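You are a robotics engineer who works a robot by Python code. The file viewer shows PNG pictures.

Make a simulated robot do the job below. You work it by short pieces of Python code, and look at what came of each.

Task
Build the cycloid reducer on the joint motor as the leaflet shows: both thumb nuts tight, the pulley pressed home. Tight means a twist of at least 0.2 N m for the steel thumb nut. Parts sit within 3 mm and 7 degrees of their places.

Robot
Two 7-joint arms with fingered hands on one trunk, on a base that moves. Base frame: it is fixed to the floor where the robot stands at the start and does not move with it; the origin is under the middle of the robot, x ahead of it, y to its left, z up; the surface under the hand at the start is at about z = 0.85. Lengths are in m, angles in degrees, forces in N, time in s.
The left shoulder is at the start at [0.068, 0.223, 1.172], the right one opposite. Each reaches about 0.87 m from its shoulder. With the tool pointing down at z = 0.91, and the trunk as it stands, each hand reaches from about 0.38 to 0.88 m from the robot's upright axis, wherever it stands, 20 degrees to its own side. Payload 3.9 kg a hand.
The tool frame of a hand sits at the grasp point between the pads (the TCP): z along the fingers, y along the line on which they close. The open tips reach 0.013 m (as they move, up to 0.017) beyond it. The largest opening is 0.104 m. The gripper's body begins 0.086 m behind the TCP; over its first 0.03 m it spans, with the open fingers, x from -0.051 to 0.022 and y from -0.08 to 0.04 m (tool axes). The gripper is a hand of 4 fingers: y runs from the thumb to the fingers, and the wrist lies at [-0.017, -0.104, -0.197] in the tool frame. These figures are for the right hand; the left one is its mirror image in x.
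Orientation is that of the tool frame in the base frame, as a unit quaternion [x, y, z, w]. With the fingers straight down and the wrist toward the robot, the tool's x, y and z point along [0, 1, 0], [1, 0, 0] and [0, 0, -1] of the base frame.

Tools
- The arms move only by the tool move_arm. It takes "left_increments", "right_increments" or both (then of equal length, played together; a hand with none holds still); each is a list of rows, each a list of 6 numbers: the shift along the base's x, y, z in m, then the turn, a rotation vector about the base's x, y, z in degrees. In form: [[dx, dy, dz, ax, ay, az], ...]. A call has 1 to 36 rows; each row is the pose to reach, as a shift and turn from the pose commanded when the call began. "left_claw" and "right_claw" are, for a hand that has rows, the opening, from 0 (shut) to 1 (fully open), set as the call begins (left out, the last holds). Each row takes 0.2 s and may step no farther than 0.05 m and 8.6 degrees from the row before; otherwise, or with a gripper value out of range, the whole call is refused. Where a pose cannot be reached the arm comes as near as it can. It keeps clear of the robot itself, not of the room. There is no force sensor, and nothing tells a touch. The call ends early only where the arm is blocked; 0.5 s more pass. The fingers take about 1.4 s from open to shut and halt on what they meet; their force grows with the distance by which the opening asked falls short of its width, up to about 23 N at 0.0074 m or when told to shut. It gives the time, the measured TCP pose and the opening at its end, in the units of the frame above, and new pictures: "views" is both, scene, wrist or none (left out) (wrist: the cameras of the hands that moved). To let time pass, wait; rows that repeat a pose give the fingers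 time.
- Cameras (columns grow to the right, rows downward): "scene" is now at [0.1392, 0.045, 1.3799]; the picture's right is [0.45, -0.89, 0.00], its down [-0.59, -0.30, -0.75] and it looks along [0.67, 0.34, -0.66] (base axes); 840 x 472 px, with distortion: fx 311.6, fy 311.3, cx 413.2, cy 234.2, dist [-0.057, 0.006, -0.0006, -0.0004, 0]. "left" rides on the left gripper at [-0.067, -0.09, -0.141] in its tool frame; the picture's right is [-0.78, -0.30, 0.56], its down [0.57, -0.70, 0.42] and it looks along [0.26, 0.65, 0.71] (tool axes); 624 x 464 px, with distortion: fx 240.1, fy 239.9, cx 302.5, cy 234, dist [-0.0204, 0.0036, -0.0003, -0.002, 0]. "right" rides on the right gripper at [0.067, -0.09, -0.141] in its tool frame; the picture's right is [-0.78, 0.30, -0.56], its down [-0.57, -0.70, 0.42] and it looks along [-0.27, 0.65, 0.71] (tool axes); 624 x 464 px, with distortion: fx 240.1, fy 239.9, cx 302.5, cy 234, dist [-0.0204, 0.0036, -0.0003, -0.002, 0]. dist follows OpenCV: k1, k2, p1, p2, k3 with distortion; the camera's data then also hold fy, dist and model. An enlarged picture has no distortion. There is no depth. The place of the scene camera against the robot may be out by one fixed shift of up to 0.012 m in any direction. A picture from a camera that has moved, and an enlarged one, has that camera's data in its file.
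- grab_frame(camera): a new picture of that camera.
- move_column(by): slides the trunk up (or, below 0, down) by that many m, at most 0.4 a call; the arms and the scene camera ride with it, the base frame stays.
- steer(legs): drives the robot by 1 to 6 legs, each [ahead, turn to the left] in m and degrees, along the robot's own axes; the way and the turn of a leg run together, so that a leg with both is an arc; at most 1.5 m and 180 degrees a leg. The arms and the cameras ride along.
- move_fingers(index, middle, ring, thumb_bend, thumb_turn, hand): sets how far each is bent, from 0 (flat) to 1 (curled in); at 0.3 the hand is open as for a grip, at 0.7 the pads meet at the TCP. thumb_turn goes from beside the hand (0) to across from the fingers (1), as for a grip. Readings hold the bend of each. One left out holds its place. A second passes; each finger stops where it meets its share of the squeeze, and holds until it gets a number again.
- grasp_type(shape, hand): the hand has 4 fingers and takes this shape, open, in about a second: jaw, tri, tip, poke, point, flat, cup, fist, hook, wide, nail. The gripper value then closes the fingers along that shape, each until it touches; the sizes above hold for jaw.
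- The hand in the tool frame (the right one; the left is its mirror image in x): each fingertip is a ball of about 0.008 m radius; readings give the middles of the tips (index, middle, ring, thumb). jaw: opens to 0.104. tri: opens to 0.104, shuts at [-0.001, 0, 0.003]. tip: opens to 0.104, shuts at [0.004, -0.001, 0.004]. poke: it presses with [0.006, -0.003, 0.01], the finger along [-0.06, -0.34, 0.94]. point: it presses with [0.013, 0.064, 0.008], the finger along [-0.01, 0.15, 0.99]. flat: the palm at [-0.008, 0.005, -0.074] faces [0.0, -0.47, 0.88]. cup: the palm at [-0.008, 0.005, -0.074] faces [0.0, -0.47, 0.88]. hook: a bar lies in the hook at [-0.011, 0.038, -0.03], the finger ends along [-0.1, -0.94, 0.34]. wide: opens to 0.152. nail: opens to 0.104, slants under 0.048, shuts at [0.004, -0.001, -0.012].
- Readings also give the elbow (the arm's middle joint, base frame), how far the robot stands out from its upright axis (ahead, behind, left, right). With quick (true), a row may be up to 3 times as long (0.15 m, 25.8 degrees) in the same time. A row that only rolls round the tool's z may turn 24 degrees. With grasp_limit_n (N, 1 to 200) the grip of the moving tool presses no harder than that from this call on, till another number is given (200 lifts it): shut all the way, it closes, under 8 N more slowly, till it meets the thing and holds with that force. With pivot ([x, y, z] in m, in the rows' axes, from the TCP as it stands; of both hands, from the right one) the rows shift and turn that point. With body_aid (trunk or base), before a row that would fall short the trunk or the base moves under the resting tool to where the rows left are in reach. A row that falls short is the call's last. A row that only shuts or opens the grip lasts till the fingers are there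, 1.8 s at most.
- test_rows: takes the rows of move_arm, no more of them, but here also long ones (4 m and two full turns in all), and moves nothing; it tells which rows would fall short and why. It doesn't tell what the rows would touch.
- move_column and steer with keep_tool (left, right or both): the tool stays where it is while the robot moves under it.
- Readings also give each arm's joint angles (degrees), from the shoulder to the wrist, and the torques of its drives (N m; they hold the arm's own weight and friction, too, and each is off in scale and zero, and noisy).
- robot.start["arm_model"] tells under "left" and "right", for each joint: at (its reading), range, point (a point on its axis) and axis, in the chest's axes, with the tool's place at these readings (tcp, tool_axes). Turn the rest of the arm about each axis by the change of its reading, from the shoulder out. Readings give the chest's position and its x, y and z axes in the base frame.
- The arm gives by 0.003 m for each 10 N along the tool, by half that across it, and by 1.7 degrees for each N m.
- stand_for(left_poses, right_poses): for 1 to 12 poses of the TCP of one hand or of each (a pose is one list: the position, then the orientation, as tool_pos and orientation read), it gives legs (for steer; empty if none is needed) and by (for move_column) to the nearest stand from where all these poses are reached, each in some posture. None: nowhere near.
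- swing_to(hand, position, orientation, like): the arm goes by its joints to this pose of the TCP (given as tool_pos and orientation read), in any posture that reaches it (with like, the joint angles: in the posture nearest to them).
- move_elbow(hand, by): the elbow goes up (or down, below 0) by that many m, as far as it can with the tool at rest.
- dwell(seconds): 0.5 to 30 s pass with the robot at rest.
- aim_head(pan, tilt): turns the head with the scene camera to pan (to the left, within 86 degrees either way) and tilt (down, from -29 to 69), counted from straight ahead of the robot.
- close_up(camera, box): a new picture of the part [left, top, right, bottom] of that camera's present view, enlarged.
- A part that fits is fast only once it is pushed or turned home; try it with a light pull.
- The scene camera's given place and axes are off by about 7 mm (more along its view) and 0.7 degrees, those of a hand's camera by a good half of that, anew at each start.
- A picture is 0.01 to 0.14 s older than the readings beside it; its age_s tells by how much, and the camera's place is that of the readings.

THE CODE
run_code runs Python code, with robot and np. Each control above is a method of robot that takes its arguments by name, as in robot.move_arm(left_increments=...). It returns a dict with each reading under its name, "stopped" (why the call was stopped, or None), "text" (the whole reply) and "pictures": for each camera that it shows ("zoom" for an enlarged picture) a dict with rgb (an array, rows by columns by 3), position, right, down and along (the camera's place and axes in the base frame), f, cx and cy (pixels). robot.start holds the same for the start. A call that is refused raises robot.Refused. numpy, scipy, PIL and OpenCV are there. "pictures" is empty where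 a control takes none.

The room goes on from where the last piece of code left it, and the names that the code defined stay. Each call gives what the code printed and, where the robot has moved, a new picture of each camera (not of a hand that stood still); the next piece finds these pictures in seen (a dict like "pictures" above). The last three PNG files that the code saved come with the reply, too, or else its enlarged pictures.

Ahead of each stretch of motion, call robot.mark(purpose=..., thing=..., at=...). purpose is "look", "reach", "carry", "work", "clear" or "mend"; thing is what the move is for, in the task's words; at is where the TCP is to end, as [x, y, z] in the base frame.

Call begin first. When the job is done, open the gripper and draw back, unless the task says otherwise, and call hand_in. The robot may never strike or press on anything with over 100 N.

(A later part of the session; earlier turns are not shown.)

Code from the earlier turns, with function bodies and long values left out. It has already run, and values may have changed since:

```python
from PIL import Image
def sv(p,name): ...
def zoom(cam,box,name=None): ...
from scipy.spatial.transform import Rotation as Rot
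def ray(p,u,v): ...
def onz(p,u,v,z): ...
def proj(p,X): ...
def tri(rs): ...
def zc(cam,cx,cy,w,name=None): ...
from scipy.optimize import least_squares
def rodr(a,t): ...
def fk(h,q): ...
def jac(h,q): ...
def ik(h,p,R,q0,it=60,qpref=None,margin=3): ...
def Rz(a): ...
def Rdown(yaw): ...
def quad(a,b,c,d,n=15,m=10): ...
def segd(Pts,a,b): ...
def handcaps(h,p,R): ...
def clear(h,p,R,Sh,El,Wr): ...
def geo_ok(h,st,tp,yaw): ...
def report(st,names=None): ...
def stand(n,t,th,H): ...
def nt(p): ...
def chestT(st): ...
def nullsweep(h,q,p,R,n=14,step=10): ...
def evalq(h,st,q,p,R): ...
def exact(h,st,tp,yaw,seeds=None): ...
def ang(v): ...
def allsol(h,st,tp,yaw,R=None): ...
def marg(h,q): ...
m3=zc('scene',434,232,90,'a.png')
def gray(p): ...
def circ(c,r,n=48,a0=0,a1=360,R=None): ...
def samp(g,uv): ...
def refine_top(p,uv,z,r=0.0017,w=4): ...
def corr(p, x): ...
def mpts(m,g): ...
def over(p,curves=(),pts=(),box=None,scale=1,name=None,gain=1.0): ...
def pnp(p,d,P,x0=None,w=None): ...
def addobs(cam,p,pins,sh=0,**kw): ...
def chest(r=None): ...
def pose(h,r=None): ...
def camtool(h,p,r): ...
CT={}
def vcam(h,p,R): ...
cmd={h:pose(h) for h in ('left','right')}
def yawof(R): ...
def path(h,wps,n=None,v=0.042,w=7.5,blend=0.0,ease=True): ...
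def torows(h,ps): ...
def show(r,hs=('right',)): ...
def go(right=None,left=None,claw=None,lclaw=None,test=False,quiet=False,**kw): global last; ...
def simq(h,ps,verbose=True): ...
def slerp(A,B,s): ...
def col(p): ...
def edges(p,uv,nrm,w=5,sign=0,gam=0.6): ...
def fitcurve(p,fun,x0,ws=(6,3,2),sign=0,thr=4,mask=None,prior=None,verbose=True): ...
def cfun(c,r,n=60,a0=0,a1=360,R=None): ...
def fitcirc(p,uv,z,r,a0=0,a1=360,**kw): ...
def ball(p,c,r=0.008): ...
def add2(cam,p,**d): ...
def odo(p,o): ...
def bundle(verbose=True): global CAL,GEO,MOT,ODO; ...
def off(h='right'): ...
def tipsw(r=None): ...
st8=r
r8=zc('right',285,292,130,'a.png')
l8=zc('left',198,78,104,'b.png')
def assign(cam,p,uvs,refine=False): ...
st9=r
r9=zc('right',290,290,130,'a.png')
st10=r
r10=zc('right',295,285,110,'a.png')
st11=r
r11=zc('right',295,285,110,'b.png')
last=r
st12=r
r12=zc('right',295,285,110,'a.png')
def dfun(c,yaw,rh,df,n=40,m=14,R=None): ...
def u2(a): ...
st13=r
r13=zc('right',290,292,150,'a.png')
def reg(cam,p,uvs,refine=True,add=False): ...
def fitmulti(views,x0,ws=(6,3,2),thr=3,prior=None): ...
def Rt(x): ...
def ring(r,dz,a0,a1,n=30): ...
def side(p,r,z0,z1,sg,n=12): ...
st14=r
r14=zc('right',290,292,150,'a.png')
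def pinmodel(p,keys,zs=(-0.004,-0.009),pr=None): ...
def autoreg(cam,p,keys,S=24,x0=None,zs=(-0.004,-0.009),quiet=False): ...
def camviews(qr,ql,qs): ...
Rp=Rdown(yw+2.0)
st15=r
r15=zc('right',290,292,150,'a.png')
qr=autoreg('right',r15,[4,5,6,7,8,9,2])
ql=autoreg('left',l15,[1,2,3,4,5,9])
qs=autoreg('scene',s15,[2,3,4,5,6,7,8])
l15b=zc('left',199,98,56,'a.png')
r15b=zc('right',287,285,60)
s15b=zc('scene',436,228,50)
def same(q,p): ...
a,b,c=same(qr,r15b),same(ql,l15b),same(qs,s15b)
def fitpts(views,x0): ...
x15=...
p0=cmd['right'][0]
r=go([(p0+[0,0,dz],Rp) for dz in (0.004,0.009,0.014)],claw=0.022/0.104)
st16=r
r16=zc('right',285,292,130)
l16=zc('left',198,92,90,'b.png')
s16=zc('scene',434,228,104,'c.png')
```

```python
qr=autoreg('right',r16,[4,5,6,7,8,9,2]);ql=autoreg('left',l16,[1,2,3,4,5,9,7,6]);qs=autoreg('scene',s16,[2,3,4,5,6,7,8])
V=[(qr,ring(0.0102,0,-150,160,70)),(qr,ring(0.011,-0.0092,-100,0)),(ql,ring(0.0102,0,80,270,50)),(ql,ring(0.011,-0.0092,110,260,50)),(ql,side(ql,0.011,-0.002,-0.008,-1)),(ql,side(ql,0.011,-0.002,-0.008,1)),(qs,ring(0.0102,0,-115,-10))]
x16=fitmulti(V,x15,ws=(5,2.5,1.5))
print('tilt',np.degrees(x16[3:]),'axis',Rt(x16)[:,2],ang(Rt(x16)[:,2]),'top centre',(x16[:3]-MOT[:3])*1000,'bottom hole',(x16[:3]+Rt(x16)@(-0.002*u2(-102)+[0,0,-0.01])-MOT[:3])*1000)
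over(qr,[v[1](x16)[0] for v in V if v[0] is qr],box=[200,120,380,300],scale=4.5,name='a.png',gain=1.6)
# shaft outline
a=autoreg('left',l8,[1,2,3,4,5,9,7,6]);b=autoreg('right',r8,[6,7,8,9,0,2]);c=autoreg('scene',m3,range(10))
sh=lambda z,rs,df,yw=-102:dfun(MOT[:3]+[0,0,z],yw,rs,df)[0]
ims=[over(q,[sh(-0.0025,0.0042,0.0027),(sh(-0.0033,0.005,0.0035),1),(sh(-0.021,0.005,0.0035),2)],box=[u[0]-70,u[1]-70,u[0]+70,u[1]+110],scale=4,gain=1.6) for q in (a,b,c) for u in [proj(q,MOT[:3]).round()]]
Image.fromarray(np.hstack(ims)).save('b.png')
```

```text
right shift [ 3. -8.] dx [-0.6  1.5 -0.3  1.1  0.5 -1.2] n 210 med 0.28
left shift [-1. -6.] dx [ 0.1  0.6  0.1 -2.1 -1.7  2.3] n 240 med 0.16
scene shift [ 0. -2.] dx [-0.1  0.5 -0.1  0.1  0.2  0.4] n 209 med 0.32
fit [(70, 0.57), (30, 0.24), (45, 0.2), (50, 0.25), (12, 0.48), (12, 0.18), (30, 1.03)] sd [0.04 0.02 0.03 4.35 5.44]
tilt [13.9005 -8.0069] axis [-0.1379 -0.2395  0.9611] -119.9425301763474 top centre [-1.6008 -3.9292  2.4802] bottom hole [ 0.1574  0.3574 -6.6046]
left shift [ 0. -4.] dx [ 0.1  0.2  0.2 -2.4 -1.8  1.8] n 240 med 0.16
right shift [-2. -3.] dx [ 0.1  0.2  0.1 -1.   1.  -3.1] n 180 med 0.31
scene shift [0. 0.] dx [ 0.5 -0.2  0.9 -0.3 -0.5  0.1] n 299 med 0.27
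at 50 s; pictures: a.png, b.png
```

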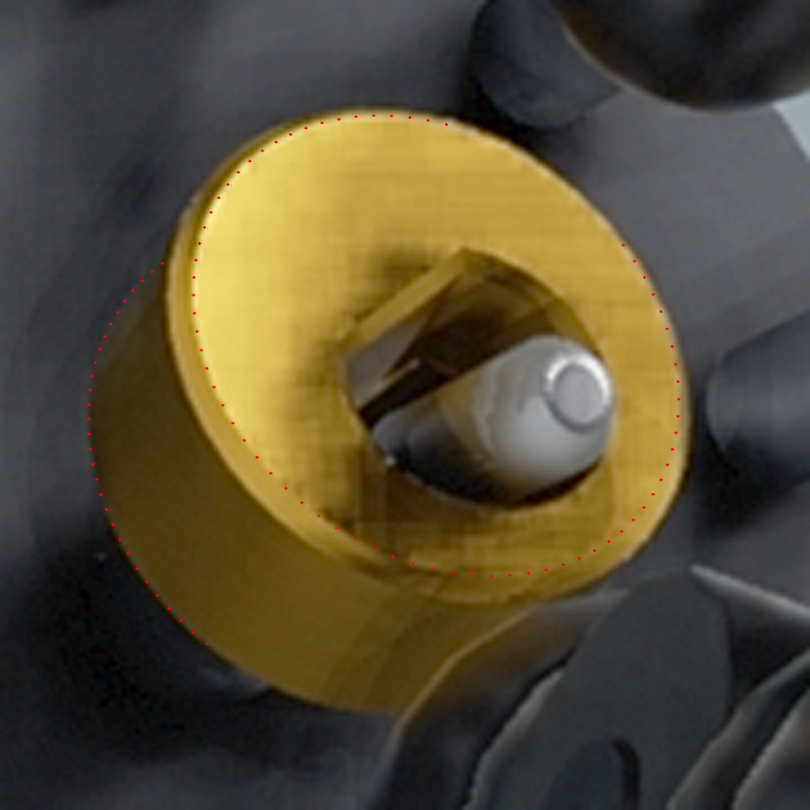

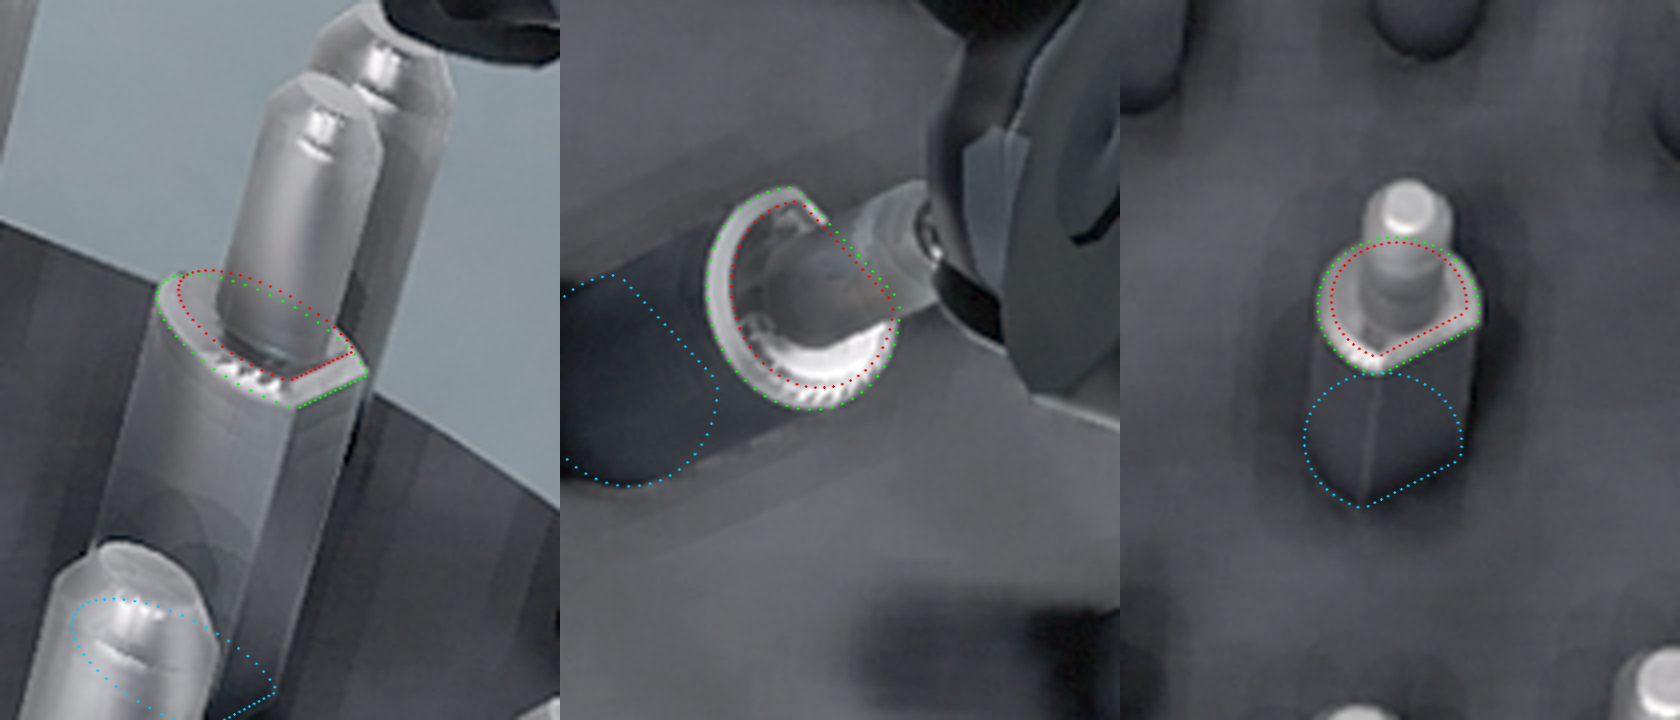

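```python
def bias(q,p,r=None):
    """true TCP (in the motor's registration) minus reading"""
    c=corr(p,CAL['right']);t,_=pose('right',r);A=lambda z:np.array([z['right'],z['down'],z['along']]).T
    return q['position']+A(q)@A(c).T@(t-c['position'])-t
b16=bias(qr,r16);print('bias',b16*1000,'true-cmd',(b16+off())*1000)
OFFC=b16+off()
Rp=Rdown(-132)
idx_t=np.array([0.0084,0.0215,0.0036]);th_t=np.array([-0.0005,-0.0225,0.003])
want=MOT[:3]+0.0245*u2(-119.5)+[0,0,0.0025]
tg=want-Rp@idx_t-OFFC;print(tg,'thumb',(tg+OFFC+Rp@th_t-MOT[:3])*1000)
robot.mark(purpose='mend',thing='yellow cam',at=tg.tolist())
ps=path('right',[(tg+[0,0,0.018],Rp),(tg+[0,0,0.009],Rp)],blend=1)
r=go(ps,claw=0.028/0.104);st17=r
r17=zc('right',285,292,150);over(r17,name='a.png',gain=1.5);l17=zc('left',198,88,100,'b.png');s17=zc('scene',434,228,104,'c.png')
```

```text
bias [ 1.0795  0.6375 -0.6594] true-cmd [ 1.1665  1.3806 -2.4452]
[0.4339 0.5008 0.9551] thumb [10.7634 17.3299  3.1   ]
["right joints allow a turn about the tool's z of: [100.0, -190.0]"]
right t=51.7 [0.4331 0.5023 0.9641] yaw -131.8 err mm [-0.8  1.5 -0. ] deg [-0.2  0.2  0.2] w 0.027 elbow [0.5884, 0.2918, 1.297] H 1.4206
  q [33.2, 58.4, -58.7, 77.8, -81.5, 87.6, 46.8] tq [11.09, 8.89, 6.79, 1.49, 1.13, 0.54, 0.12]
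  tips [[0.009, 0.0206, 0.0041], [-0.0106, -0.0034, -0.0461], [-0.0302, -0.0067, -0.0533], [0.0006, -0.0224, 0.0033]] [0.6, 0.93, 0.95, 0.6, 1.0]
at 52 s; pictures: scene, right, a.png, b.png, c.png
```

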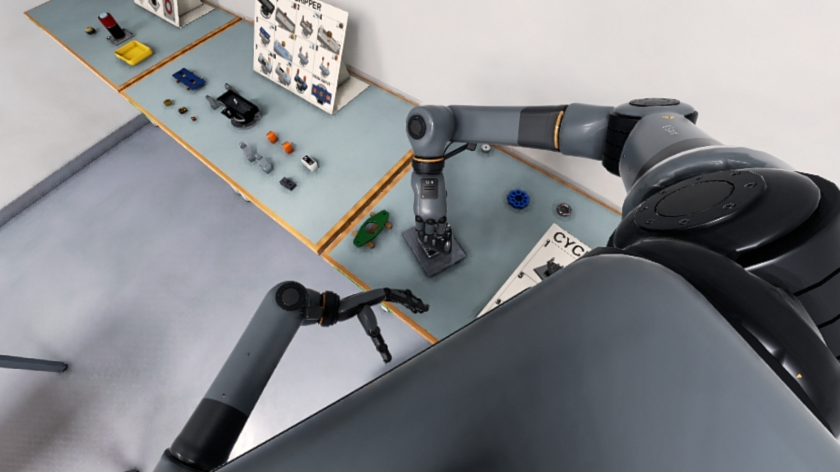

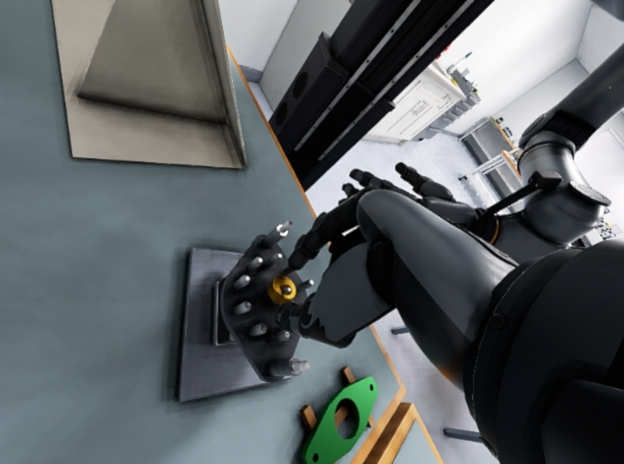

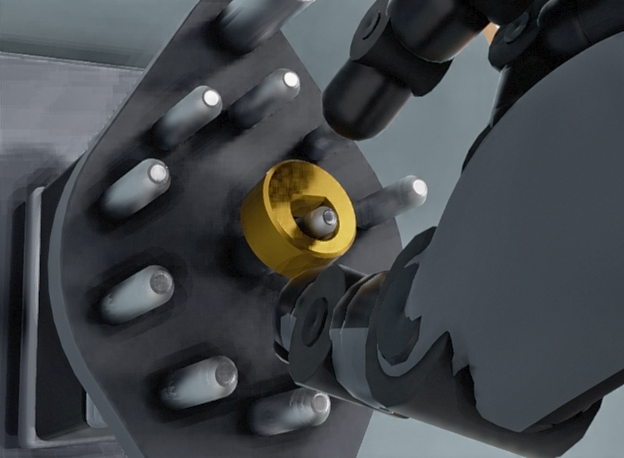

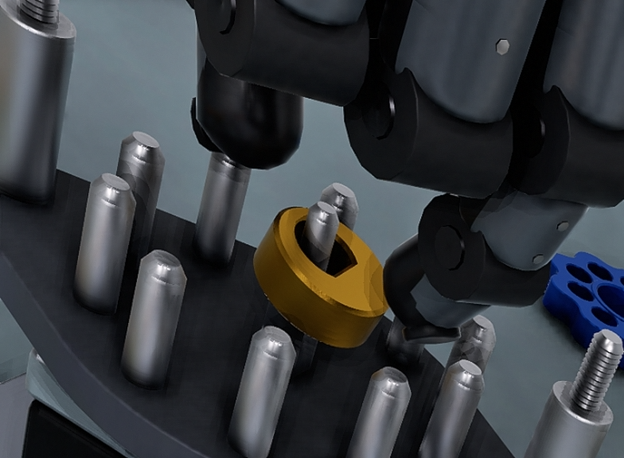

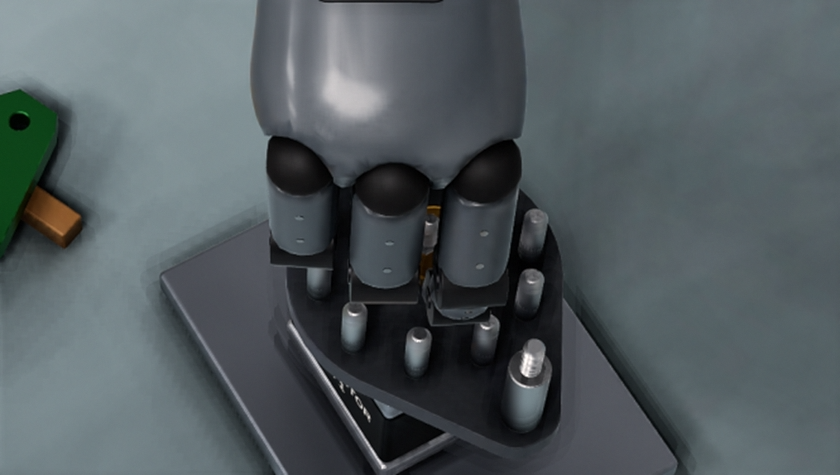

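```python
for p,rr in ((r8,st8),(r9,st9),(r10,st10),(r11,st11),(r12,st12),(r13,st13),(r14,st14),(r15,st15),(r16,st16),(r17,st17)):
    print(camtool('right',p,rr)[0]*1000)
qr=autoreg('right',r17,[5,6,7,8,9,0,3]);ql=autoreg('left',l17,[1,2,3,4,5,6]);qs=autoreg('scene',s17,[3,4,6,7])
b=bias(qr,r17);print('bias',b*1000)
tp=tipsw()+b;print((tp[[0,3]]-MOT[:3])*1000)
over(ql,[(ball(ql,tp[i],0.0078),1) for i in (0,3)],box=[150,40,520,400],scale=2.4,name='a.png',gain=1.7)
over(qr,[(ball(qr,tp[i],0.0078),1) for i in (0,3)],box=[220,40,450,400],scale=2.4,name='b.png',gain=1.7);
```

```text
[  67.9024  -90.5254 -140.0705]
[  66.5474  -90.8101 -141.0159]
[  65.4347  -90.915  -140.914 ]
[  65.0387  -90.3095 -141.4651]
[  65.1384  -90.3012 -141.4648]
[  67.8178  -88.9876 -140.7834]
[  67.6357  -89.1829 -141.041 ]
[  69.0023  -88.0733 -140.779 ]
[  67.9301  -89.4922 -141.286 ]
[  67.7607  -88.6762 -141.9259]
right shift [  4. -13.] dx [-0.7  2.3 -0.2 -0.2 -0.4 -0.4] n 208 med 0.5
left shift [ 0. -5.] dx [-0.1  0.4  0.4 -1.6 -1.4  2.2] n 180 med 0.14
scene shift [ 0. -2.] dx [-0.1  0.4 -0.3 -0.4  0.2 -0.7] n 118 med 0.31
bias [ 0.8347  1.9886 -1.2389]
[[-12.1365 -19.0182  12.2695]
 [ 10.2887  18.624   12.8818]]
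at 52 s; pictures: a.png, b.png
```

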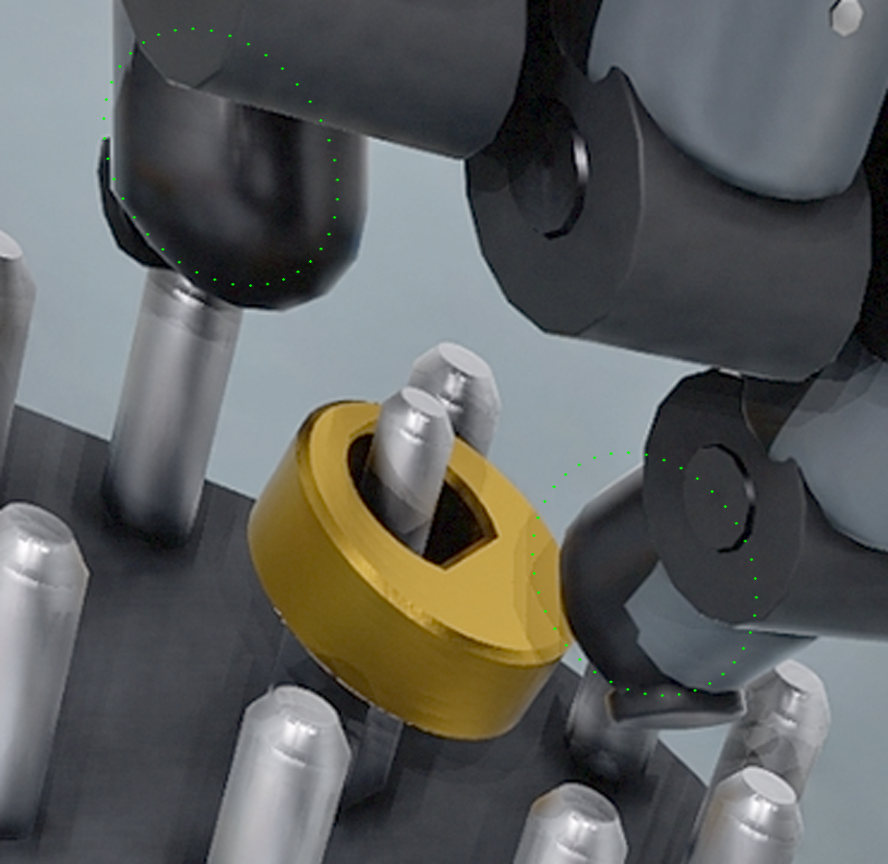

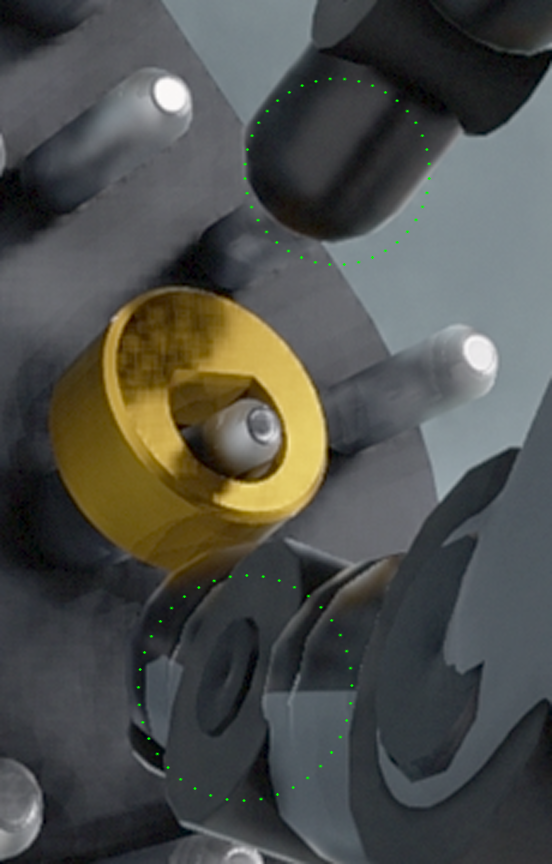

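```python
ct=np.array([0.067,-0.090,-0.141]);Act=CT['right'][1]
def tooltrue(q):
    A=np.array([q['right'],q['down'],q['along']]).T;R=A@(Act@Rot.from_rotvec(CAL['right'][3:]).as_matrix()).T
    return q['position']-R@(ct+Act@CAL['right'][:3]),R
tt,Rt_=tooltrue(qr);print((tt-pose('right')[0])*1000,(tt-cmd['right'][0])*1000,yawof(Rt_))
tp=np.array(last['right_fingertips'])@Rt_.T+tt;print((tp[[0,3]]-MOT[:3])*1000)
over(ql,[(ball(ql,tp[i],0.0078),1) for i in (0,3)],box=[150,40,520,400],scale=2.4,name='a.png',gain=1.7)
over(qr,[(ball(qr,tp[i],0.0078),1) for i in (0,3)],box=[220,40,450,400],scale=2.4,name='b.png',gain=1.7);
```

```text
[ 0.5282  0.7586 -0.3552] [-0.3077  2.2212 -0.3797] -131.73857986167943
[[-12.4063 -20.2468  13.0819]
 [  9.9548  17.4313  13.8206]]
at 52 s; pictures: a.png, b.png
```

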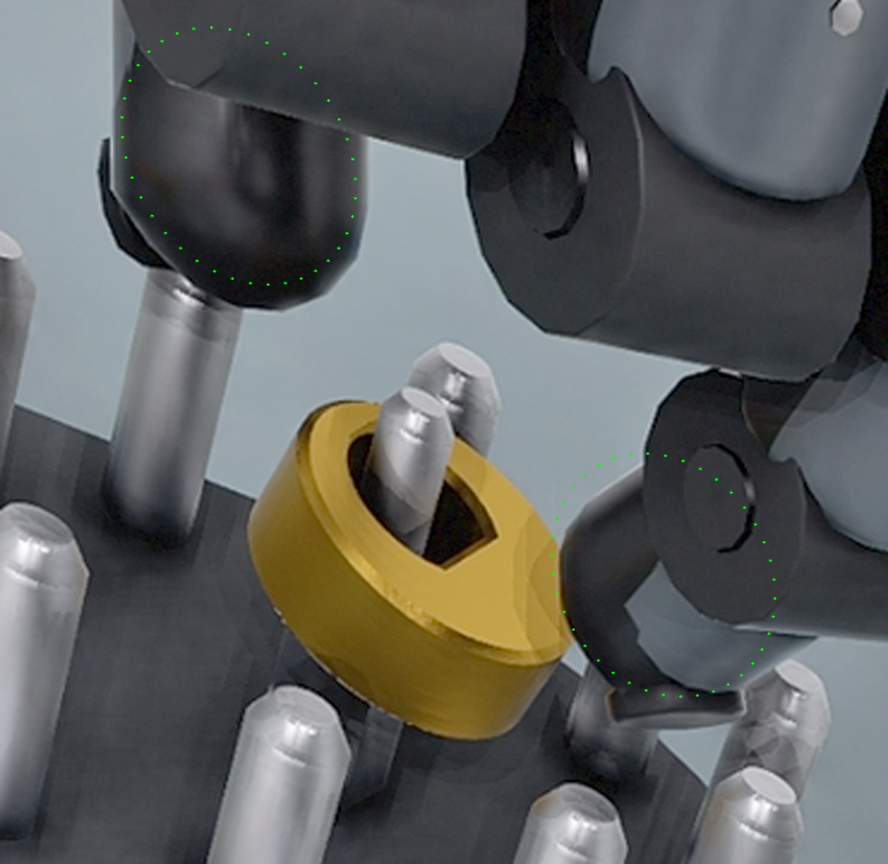

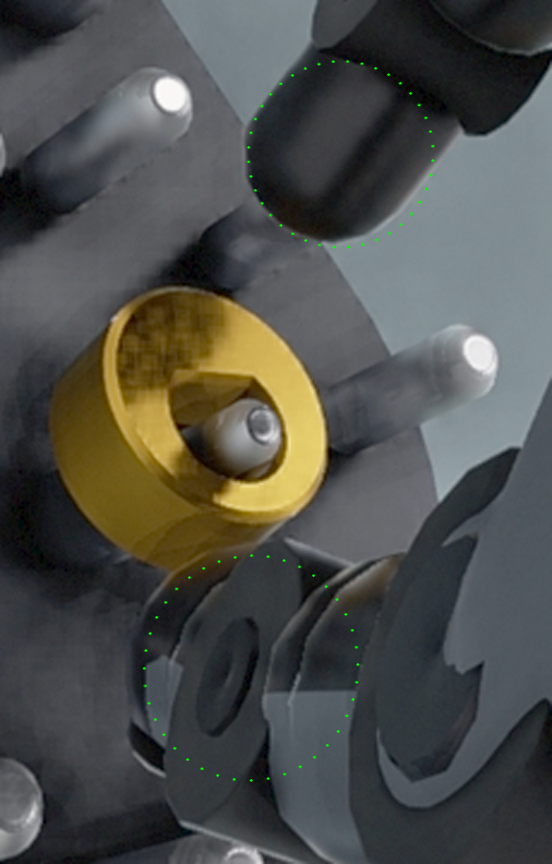

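```python
p0=cmd['right'][0]+[0.0004,-0.0003,0]
r=go(path('right',[(p0+[0,0,-0.0115],Rp)],n=3))
p1=cmd['right'][0]
r=go([(p1+0.0005*u2(60)+[0,0,0.0003],Rp),(p1+0.001*u2(60)+[0,0,0.0007],Rp),(p1+0.001*u2(60)+[0,0,0.001],Rp)],claw=0.0215/0.104);st18=r
r18=zc('right',285,292,150);over(r18,name='a.png',gain=1.5);l18=zc('left',198,88,100,'b.png')
```

```text
["right joints allow a turn about the tool's z of: [100.0, -190.0]"]
right t=52.6 [0.4329 0.5016 0.953 ] yaw -131.9 err mm [-1.4  1.1  0.4] deg [-0.2  0.2  0.1] w 0.027 elbow [0.5811, 0.2899, 1.2885] H 1.4206
  q [33.0, 57.2, -59.3, 76.0, -82.0, 86.8, 45.9] tq [11.04, 8.29, 6.56, 1.9, 1.14, 0.56, 0.12]
  tips [[0.009, 0.0206, 0.0041], [-0.0106, -0.0034, -0.0461], [-0.0302, -0.0067, -0.0533], [0.0006, -0.0224, 0.0033]] [0.6, 0.93, 0.95, 0.6, 1.0]
["right joints allow a turn about the tool's z of: [100.0, -190.0]"]
right t=54.1 [0.4339 0.503  0.9535] yaw -131.9 err mm [-0.9  1.6 -0.1] deg [-0.2  0.2  0.1] w 0.0197 elbow [0.5841, 0.2947, 1.2882] H 1.4206
  q [33.1, 57.1, -59.3, 75.9, -82.0, 87.0, 45.8] tq [11.55, 8.79, 6.61, 1.09, 0.91, 0.4, 0.05]
  tips [[0.0083, 0.0171, 0.0044], [-0.0107, -0.0038, -0.0509], [-0.0302, -0.0067, -0.059], [-0.0002, -0.0175, 0.0028]] [0.63, 0.97, 0.98, 0.63, 1.0]
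at 54 s; pictures: scene, right, a.png, b.png
```

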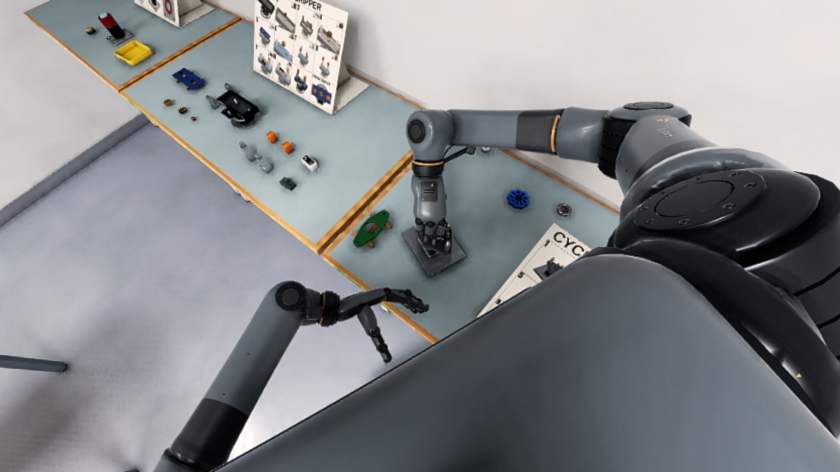

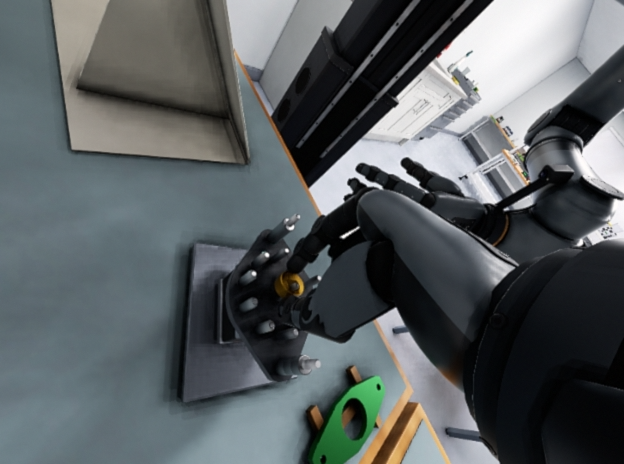

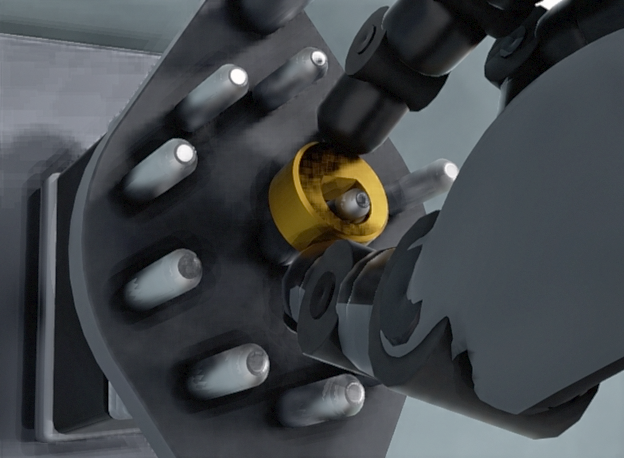

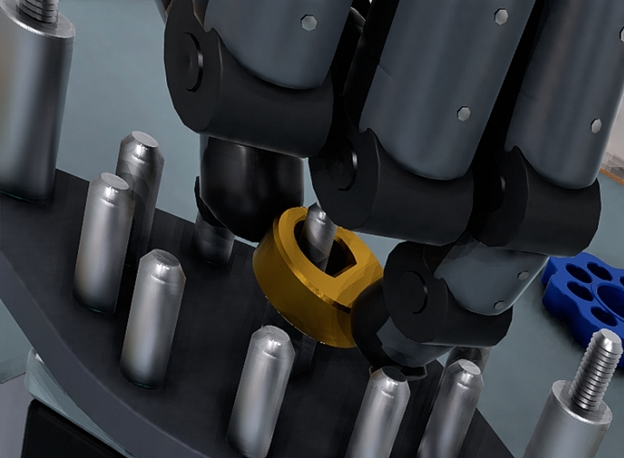

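```python
qr=autoreg('right',r18,[5,6,7,8,9,0]);ql=autoreg('left',l18,[1,2,3,4,5])
V=[(qr,ring(0.0102,0,-80,0,30)),(qr,ring(0.0102,0,110,200,30)),(qr,ring(0.011,-0.0092,-70,20)),(ql,ring(0.0102,0,80,220,50)),(ql,ring(0.011,-0.0092,110,230,50)),(ql,side(ql,0.011,-0.002,-0.008,-1))]
x18=fitmulti(V,x16,ws=(5,2.5,1.5))
def camrep(x): print('tilt %.1f toward %.0f'%(np.degrees(np.hypot(*x[3:5])),ang(Rt(x)[:,2])),'top centre',(x[:3]-MOT[:3])*1000)
camrep(x18)
tt,Rt_=tooltrue(qr);tp=np.array(last['right_fingertips'])@Rt_.T+tt;print((tp[[0,3]]-MOT[:3])*1000)
for i in (0,3): print('in cam frame',(Rt(x18).T@(tp[i]-x18[:3])*1000),np.linalg.norm((Rt(x18).T@(tp[i]-x18[:3]))[:2]))
l18b=zc('left',198,92,60);a=same(ql,l18b)
over(a,[(ball(a,tp[i],0.0078),1) for i in (0,3)],name='a.png',gain=1.7,scale=1.5)
r18b=zc('right',290,287,64);a=same(qr,r18b)
over(a,[(ball(a,tp[i],0.0078),1) for i in (0,3)],name='b.png',gain=1.7,scale=1.5);
```

```text
right shift [ 7. -6.] dx [-1.3  1.  -0.1  0.1  0.3 -1.4] n 179 med 0.47
left shift [ 0. -5.] dx [-0.2  0.6  0.3 -1.4 -1.3  3. ] n 148 med 0.16
fit [(30, 0.08), (30, 0.47), (30, 0.47), (50, 0.2), (50, 0.3), (12, 0.28)] sd [0.04 0.03 0.04 5.49 4.97]
tilt 16.2 toward -122 top centre [-1.6668 -3.969   2.3812]
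[[-10.145  -16.8234   1.8653]
 [  6.627   14.6127   3.4285]]
in cam frame [ -8.2301 -12.4552   3.8099] 0.014928701749657207
in cam frame [ 8.0237 18.1472 -4.6328] 0.019841895503449697
at 54 s; pictures: a.png, b.png
```

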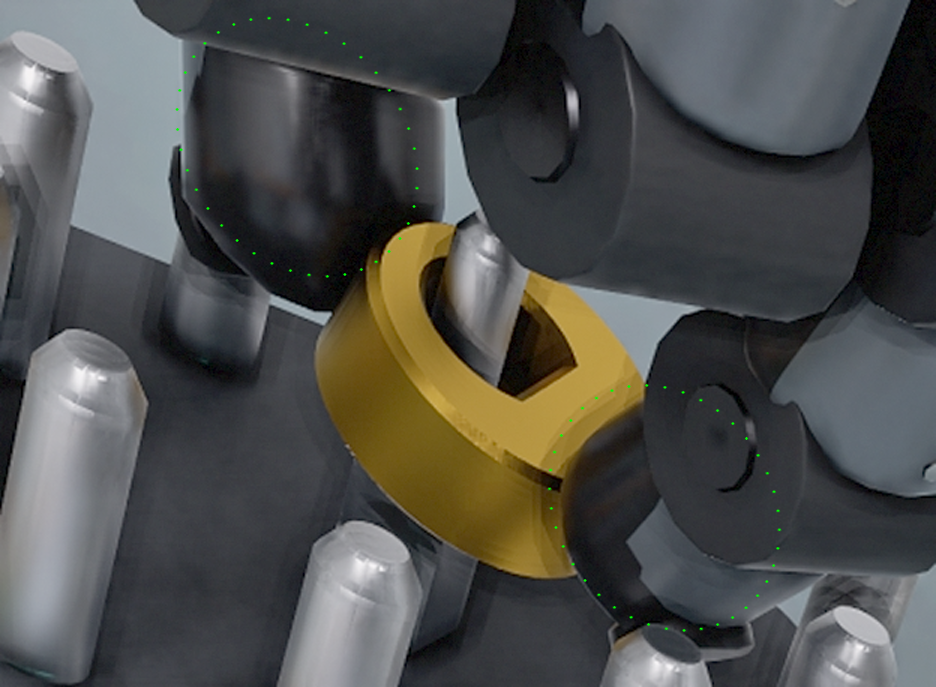

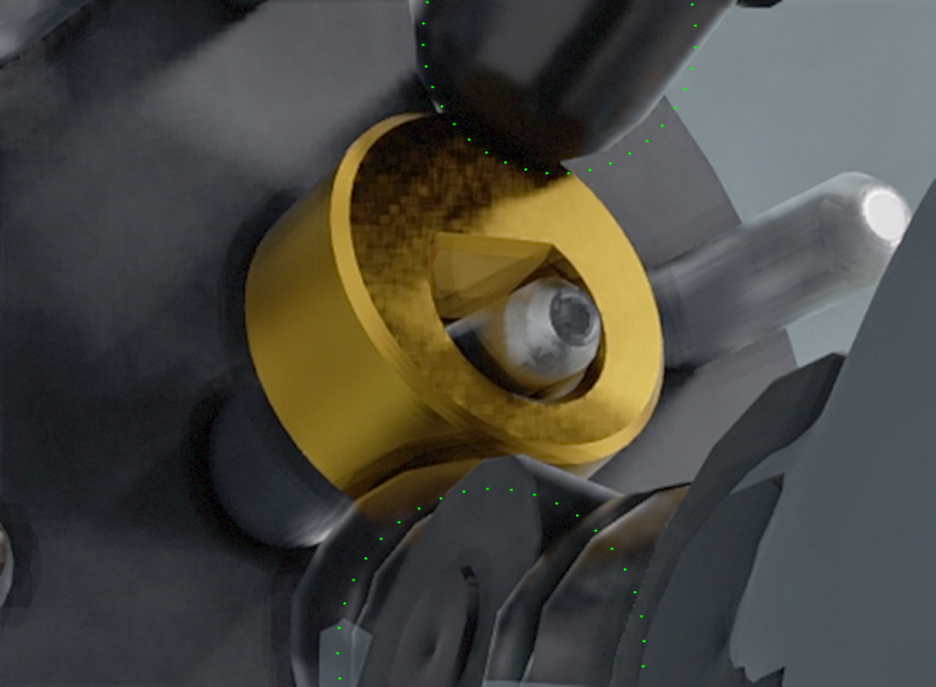

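```python
p0,R0c=cmd['right'];piv=MOT[:3]+[0,0,-0.0045]-(tt-p0)
ax=np.cross([0,0,1.],u2(58.5))
def tilted(a,dz=0):
    Q=rodr(ax,np.radians(a));return piv+Q@(p0-piv)+[0,0,dz],Q@R0c
ps=[tilted(0),tilted(0),tilted(3),tilted(7,-0.0003),tilted(11,-0.0008),tilted(14,-0.0013)]
simq('right',ps[-1:])
r=go(ps,claw=0.0165/0.104,grasp_limit_n=7);st19=r
r19=zc('right',285,292,150);over(r19,name='a.png',gain=1.5);l19=zc('left',198,88,100,'b.png')
```

```text
[0.436 0.504 0.952] -132 True [ 37  49 -62  58 -76 100  39] c 0.099 [0.55 0.33 1.27]
["right joints allow a turn about the tool's z of: [120.0, -230.0]"]
right t=55.8 [0.4335 0.5071 0.9525] yaw -132.2 err mm [-2.7  3.4  0.2] deg [-0.2  0.1  0.1] w 0.0194 elbow [0.5521, 0.3289, 1.2731] H 1.4206
  q [37.7, 47.9, -61.7, 57.0, -76.0, 100.1, 38.9] tq [12.65, 8.68, 5.4, 1.15, 0.75, 0.47, 0.05]
  tips [[0.0074, 0.0139, 0.0033], [-0.0111, -0.003, -0.0518], [-0.0297, -0.005, -0.0597], [0.0004, -0.0163, 0.0019]] [0.66, 0.98, 0.99, 0.63, 1.0]
at 56 s; pictures: scene, right, a.png, b.png
```

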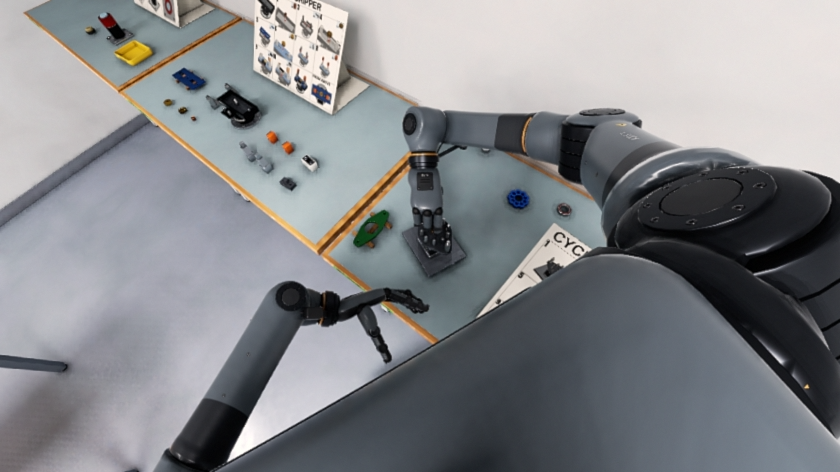

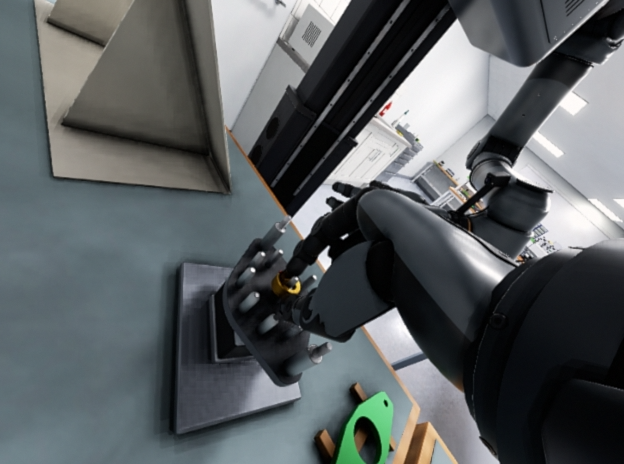

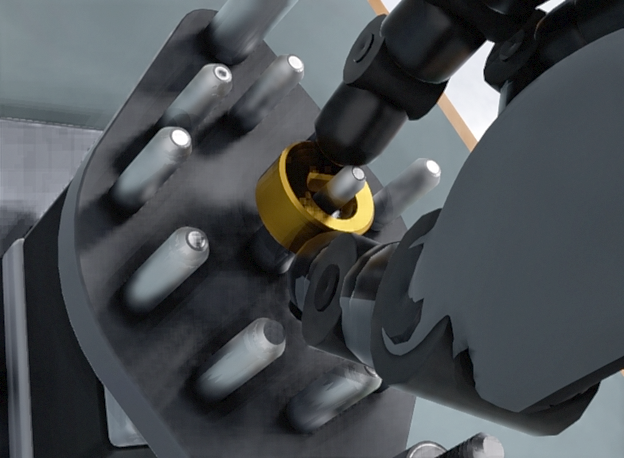

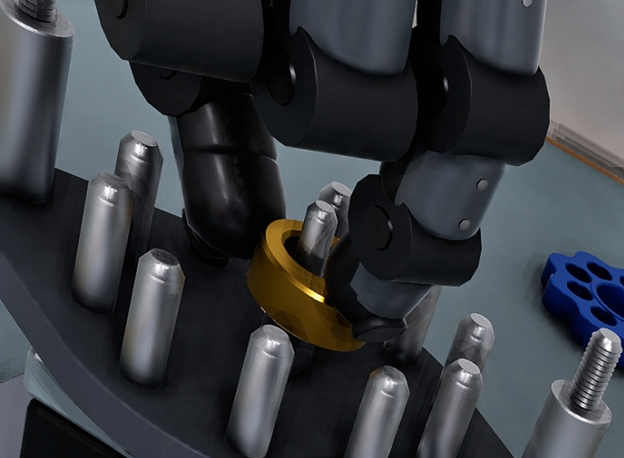

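```python
qr=autoreg('right',r19,[5,6,7,8,9,3]);ql=autoreg('left',l19,[1,2,3,4,5])
V=[(qr,ring(0.0102,0,-70,10,30)),(qr,ring(0.0102,0,90,150,30)),(qr,ring(0.011,-0.0092,-70,10)),(ql,ring(0.0102,0,70,190,50)),(ql,ring(0.011,-0.0092,110,220,50)),(ql,side(ql,0.011,-0.002,-0.008,-1))]
x19=fitmulti(V,x18*[1,1,1,0.5,0.5]+[0.0004,0.0008,-0.002,0,0],ws=(7,4,2.5,1.5));camrep(x19)
tt,Rt_=tooltrue(qr);tp=np.array(last['right_fingertips'])@Rt_.T+tt;print((tp[[0,3]]-MOT[:3])*1000)
for i in (0,3): print('in cam frame',(Rt(x19).T@(tp[i]-x19[:3])*1000),np.linalg.norm((Rt(x19).T@(tp[i]-x19[:3]))[:2]))
over(ql,[v[1](x19)[0] for v in V if v[0] is ql],box=[200,150,430,400],scale=3.5,name='a.png',gain=1.7)
over(qr,[v[1](x19)[0] for v in V if v[0] is qr],box=[220,100,420,300],scale=4,name='b.png',gain=1.7);
```

```text
right shift [ -4. -12.] dx [ 0.3  2.3 -0.3  1.7  1.5 -2.4] n 179 med 0.46
left shift [-1. -5.] dx [-0.3  0.5  0.4 -1.  -0.7  2.5] n 150 med 0.14
fit [(30, 0.1), (30, 0.23), (30, 0.13), (50, 0.18), (50, 0.36), (12, 0.66)] sd [0.06 0.04 0.03 6.55 6.47]
tilt 6.4 toward -128 top centre [-0.941  -2.5416  0.4123]
[[ -8.9429 -10.264    5.7098]
 [  5.6427  16.4033  -0.5442]]
in cam frame [-7.5914 -7.1998  6.5009] 0.010462677888004533
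in cam frame [ 6.4433 18.7662 -3.0799] 0.019841529110146222
at 56 s; pictures: a.png, b.png
```

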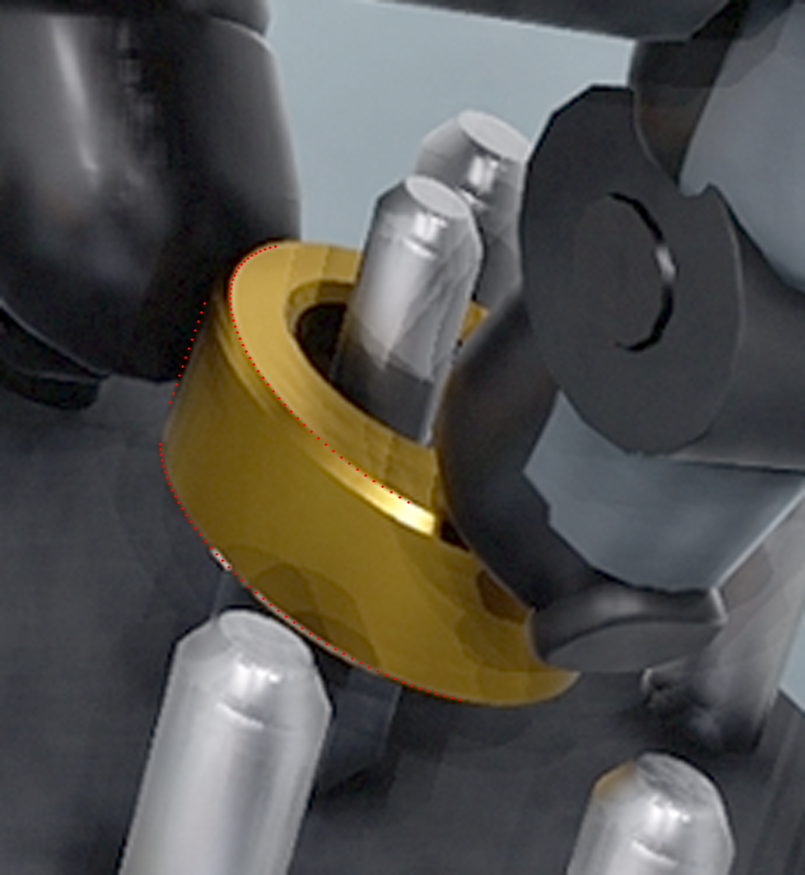

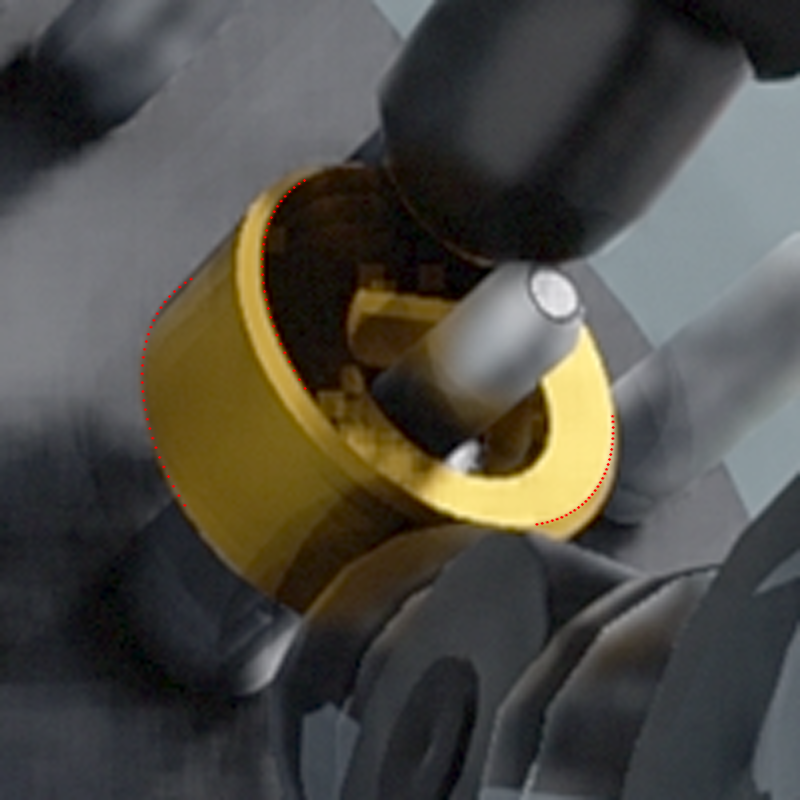

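```python
pc,Rc=cmd['right']
robot.mark(purpose='clear',thing='yellow cam',at=(pc+[0,0,0.018]).tolist())
ps=[(pc,Rc),(pc,Rc),(pc+[0,0,0.004],slerp(Rc,Rp,0.2)),(pc+[-0.001,-0.001,0.011],slerp(Rc,Rp,0.6)),(pc+[-0.001,-0.002,0.018],Rp)]
r=go(ps,claw=0.026/0.104);st20=r
r20=zc('right',280,292,150);over(r20,name='a.png',gain=1.5);l20=zc('left',198,92,100,'b.png')
```

```text
["right joints allow a turn about the tool's z of: [100.0, -190.0]"]
right t=57.9 [0.4341 0.5025 0.971 ] yaw -131.9 err mm [-1.1  0.8  0.7] deg [ 0.1 -0.   0.1] w 0.0253 elbow [0.5873, 0.2892, 1.297] H 1.4206
  q [33.6, 58.9, -58.7, 78.4, -81.1, 87.8, 47.2] tq [11.31, 8.17, 7.48, 1.08, 1.24, 0.71, 0.07]
  tips [[0.0096, 0.0201, 0.0042], [-0.0106, -0.0041, -0.0457], [-0.03, -0.0072, -0.0536], [-0.0003, -0.0208, 0.0035]] [0.61, 0.93, 0.95, 0.61, 1.0]
at 58 s; pictures: scene, right, a.png, b.png
```

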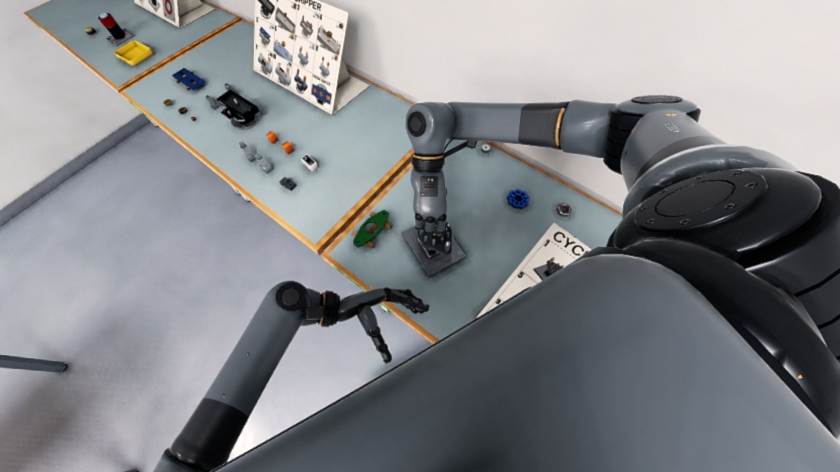

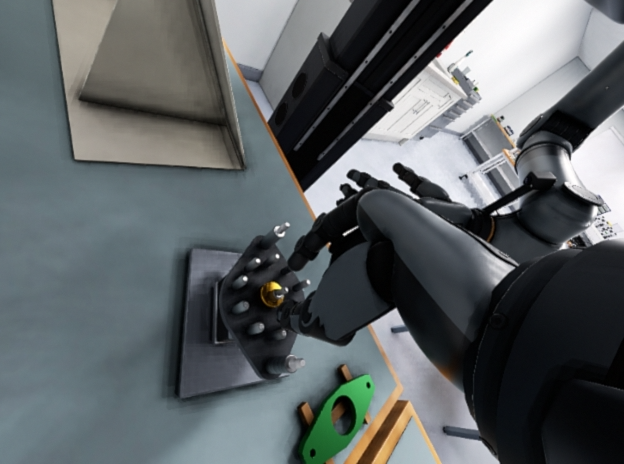

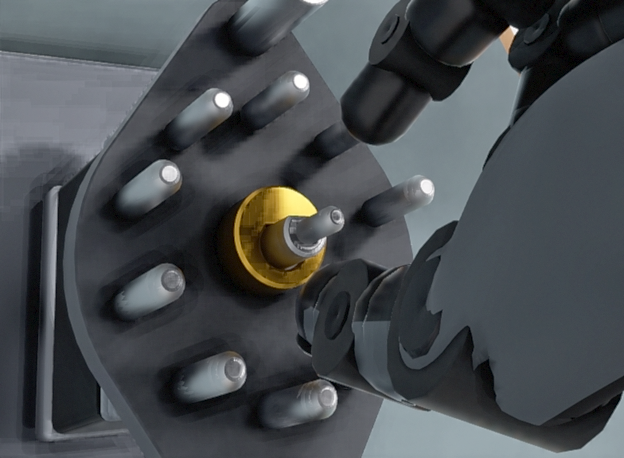

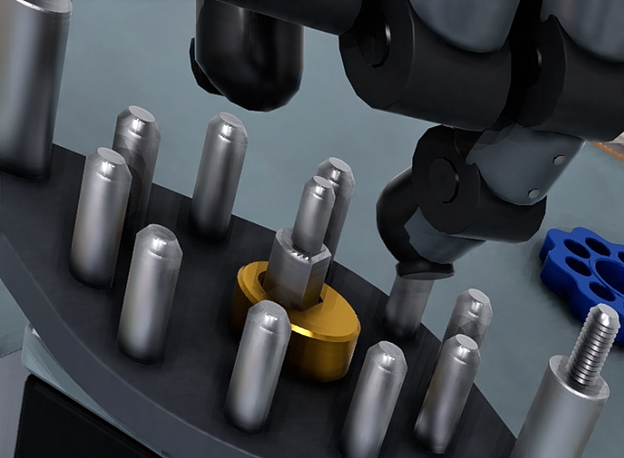

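```python
qr=autoreg('right',r20,[5,6,7,8,9,0,3]);ql=autoreg('left',l20,[1,2,3,4,5,9,7,6])
V=[(qr,ring(0.0102,0,-150,40,50)),(ql,ring(0.0102,0,70,150,20)),(ql,ring(0.0102,0,210,330,30)),(ql,ring(0.011,-0.0092,215,270,20)),(ql,side(ql,0.011,-0.002,-0.008,1))]
x20=fitmulti(V,np.r_[MOT[:3]+0.002*u2(-102)+[0,0,-0.012],0,0],ws=(7,4,2.5,1.5));camrep(x20)
P=mpts(MOT,GEO)
xz=fitmulti([(ql,lambda y,k=k:cfun([*P[k][:2],y[0]],0.0035,16,130,250)) for k in ('p1','p2','p3','p9')],[MOT[2]-0.022],ws=(8,3,2));print('plate',(xz-MOT[2])*1000)
over(ql,[v[1](x20)[0] for v in V if v[0] is ql]+[(circ([*P[k][:2],xz[0]],0.0035,16,130,250),1) for k in ('p1','p2','p3','p9')],box=[50,150,430,458],scale=2.5,name='a.png',gain=1.7)
sb=zc('scene',517,199,56,'b.png');lb=zc('left',248,102,60,'c.png')
```

```text
right shift [ 5. -8.] dx [-1.1  1.5  0.4 -0.8 -0.3 -1.4] n 210 med 0.53
left shift [-1. -5.] dx [ 0.   0.2  0.3 -2.2 -1.3  1.8] n 228 med 0.21
fit [(50, 0.24), (20, 0.5), (30, 0.18), (20, 0.14), (12, 0.1)] sd [0.05 0.03 0.04 5.65 6.98]
tilt 0.3 toward 154 top centre [ -0.2254  -1.8044 -12.4842]
fit [(16, 0.08), (16, 0.16), (16, 0.2), (15, 0.62)] sd [0.03]
plate [-22.4232]
at 58 s; pictures: a.png, b.png, c.png
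```

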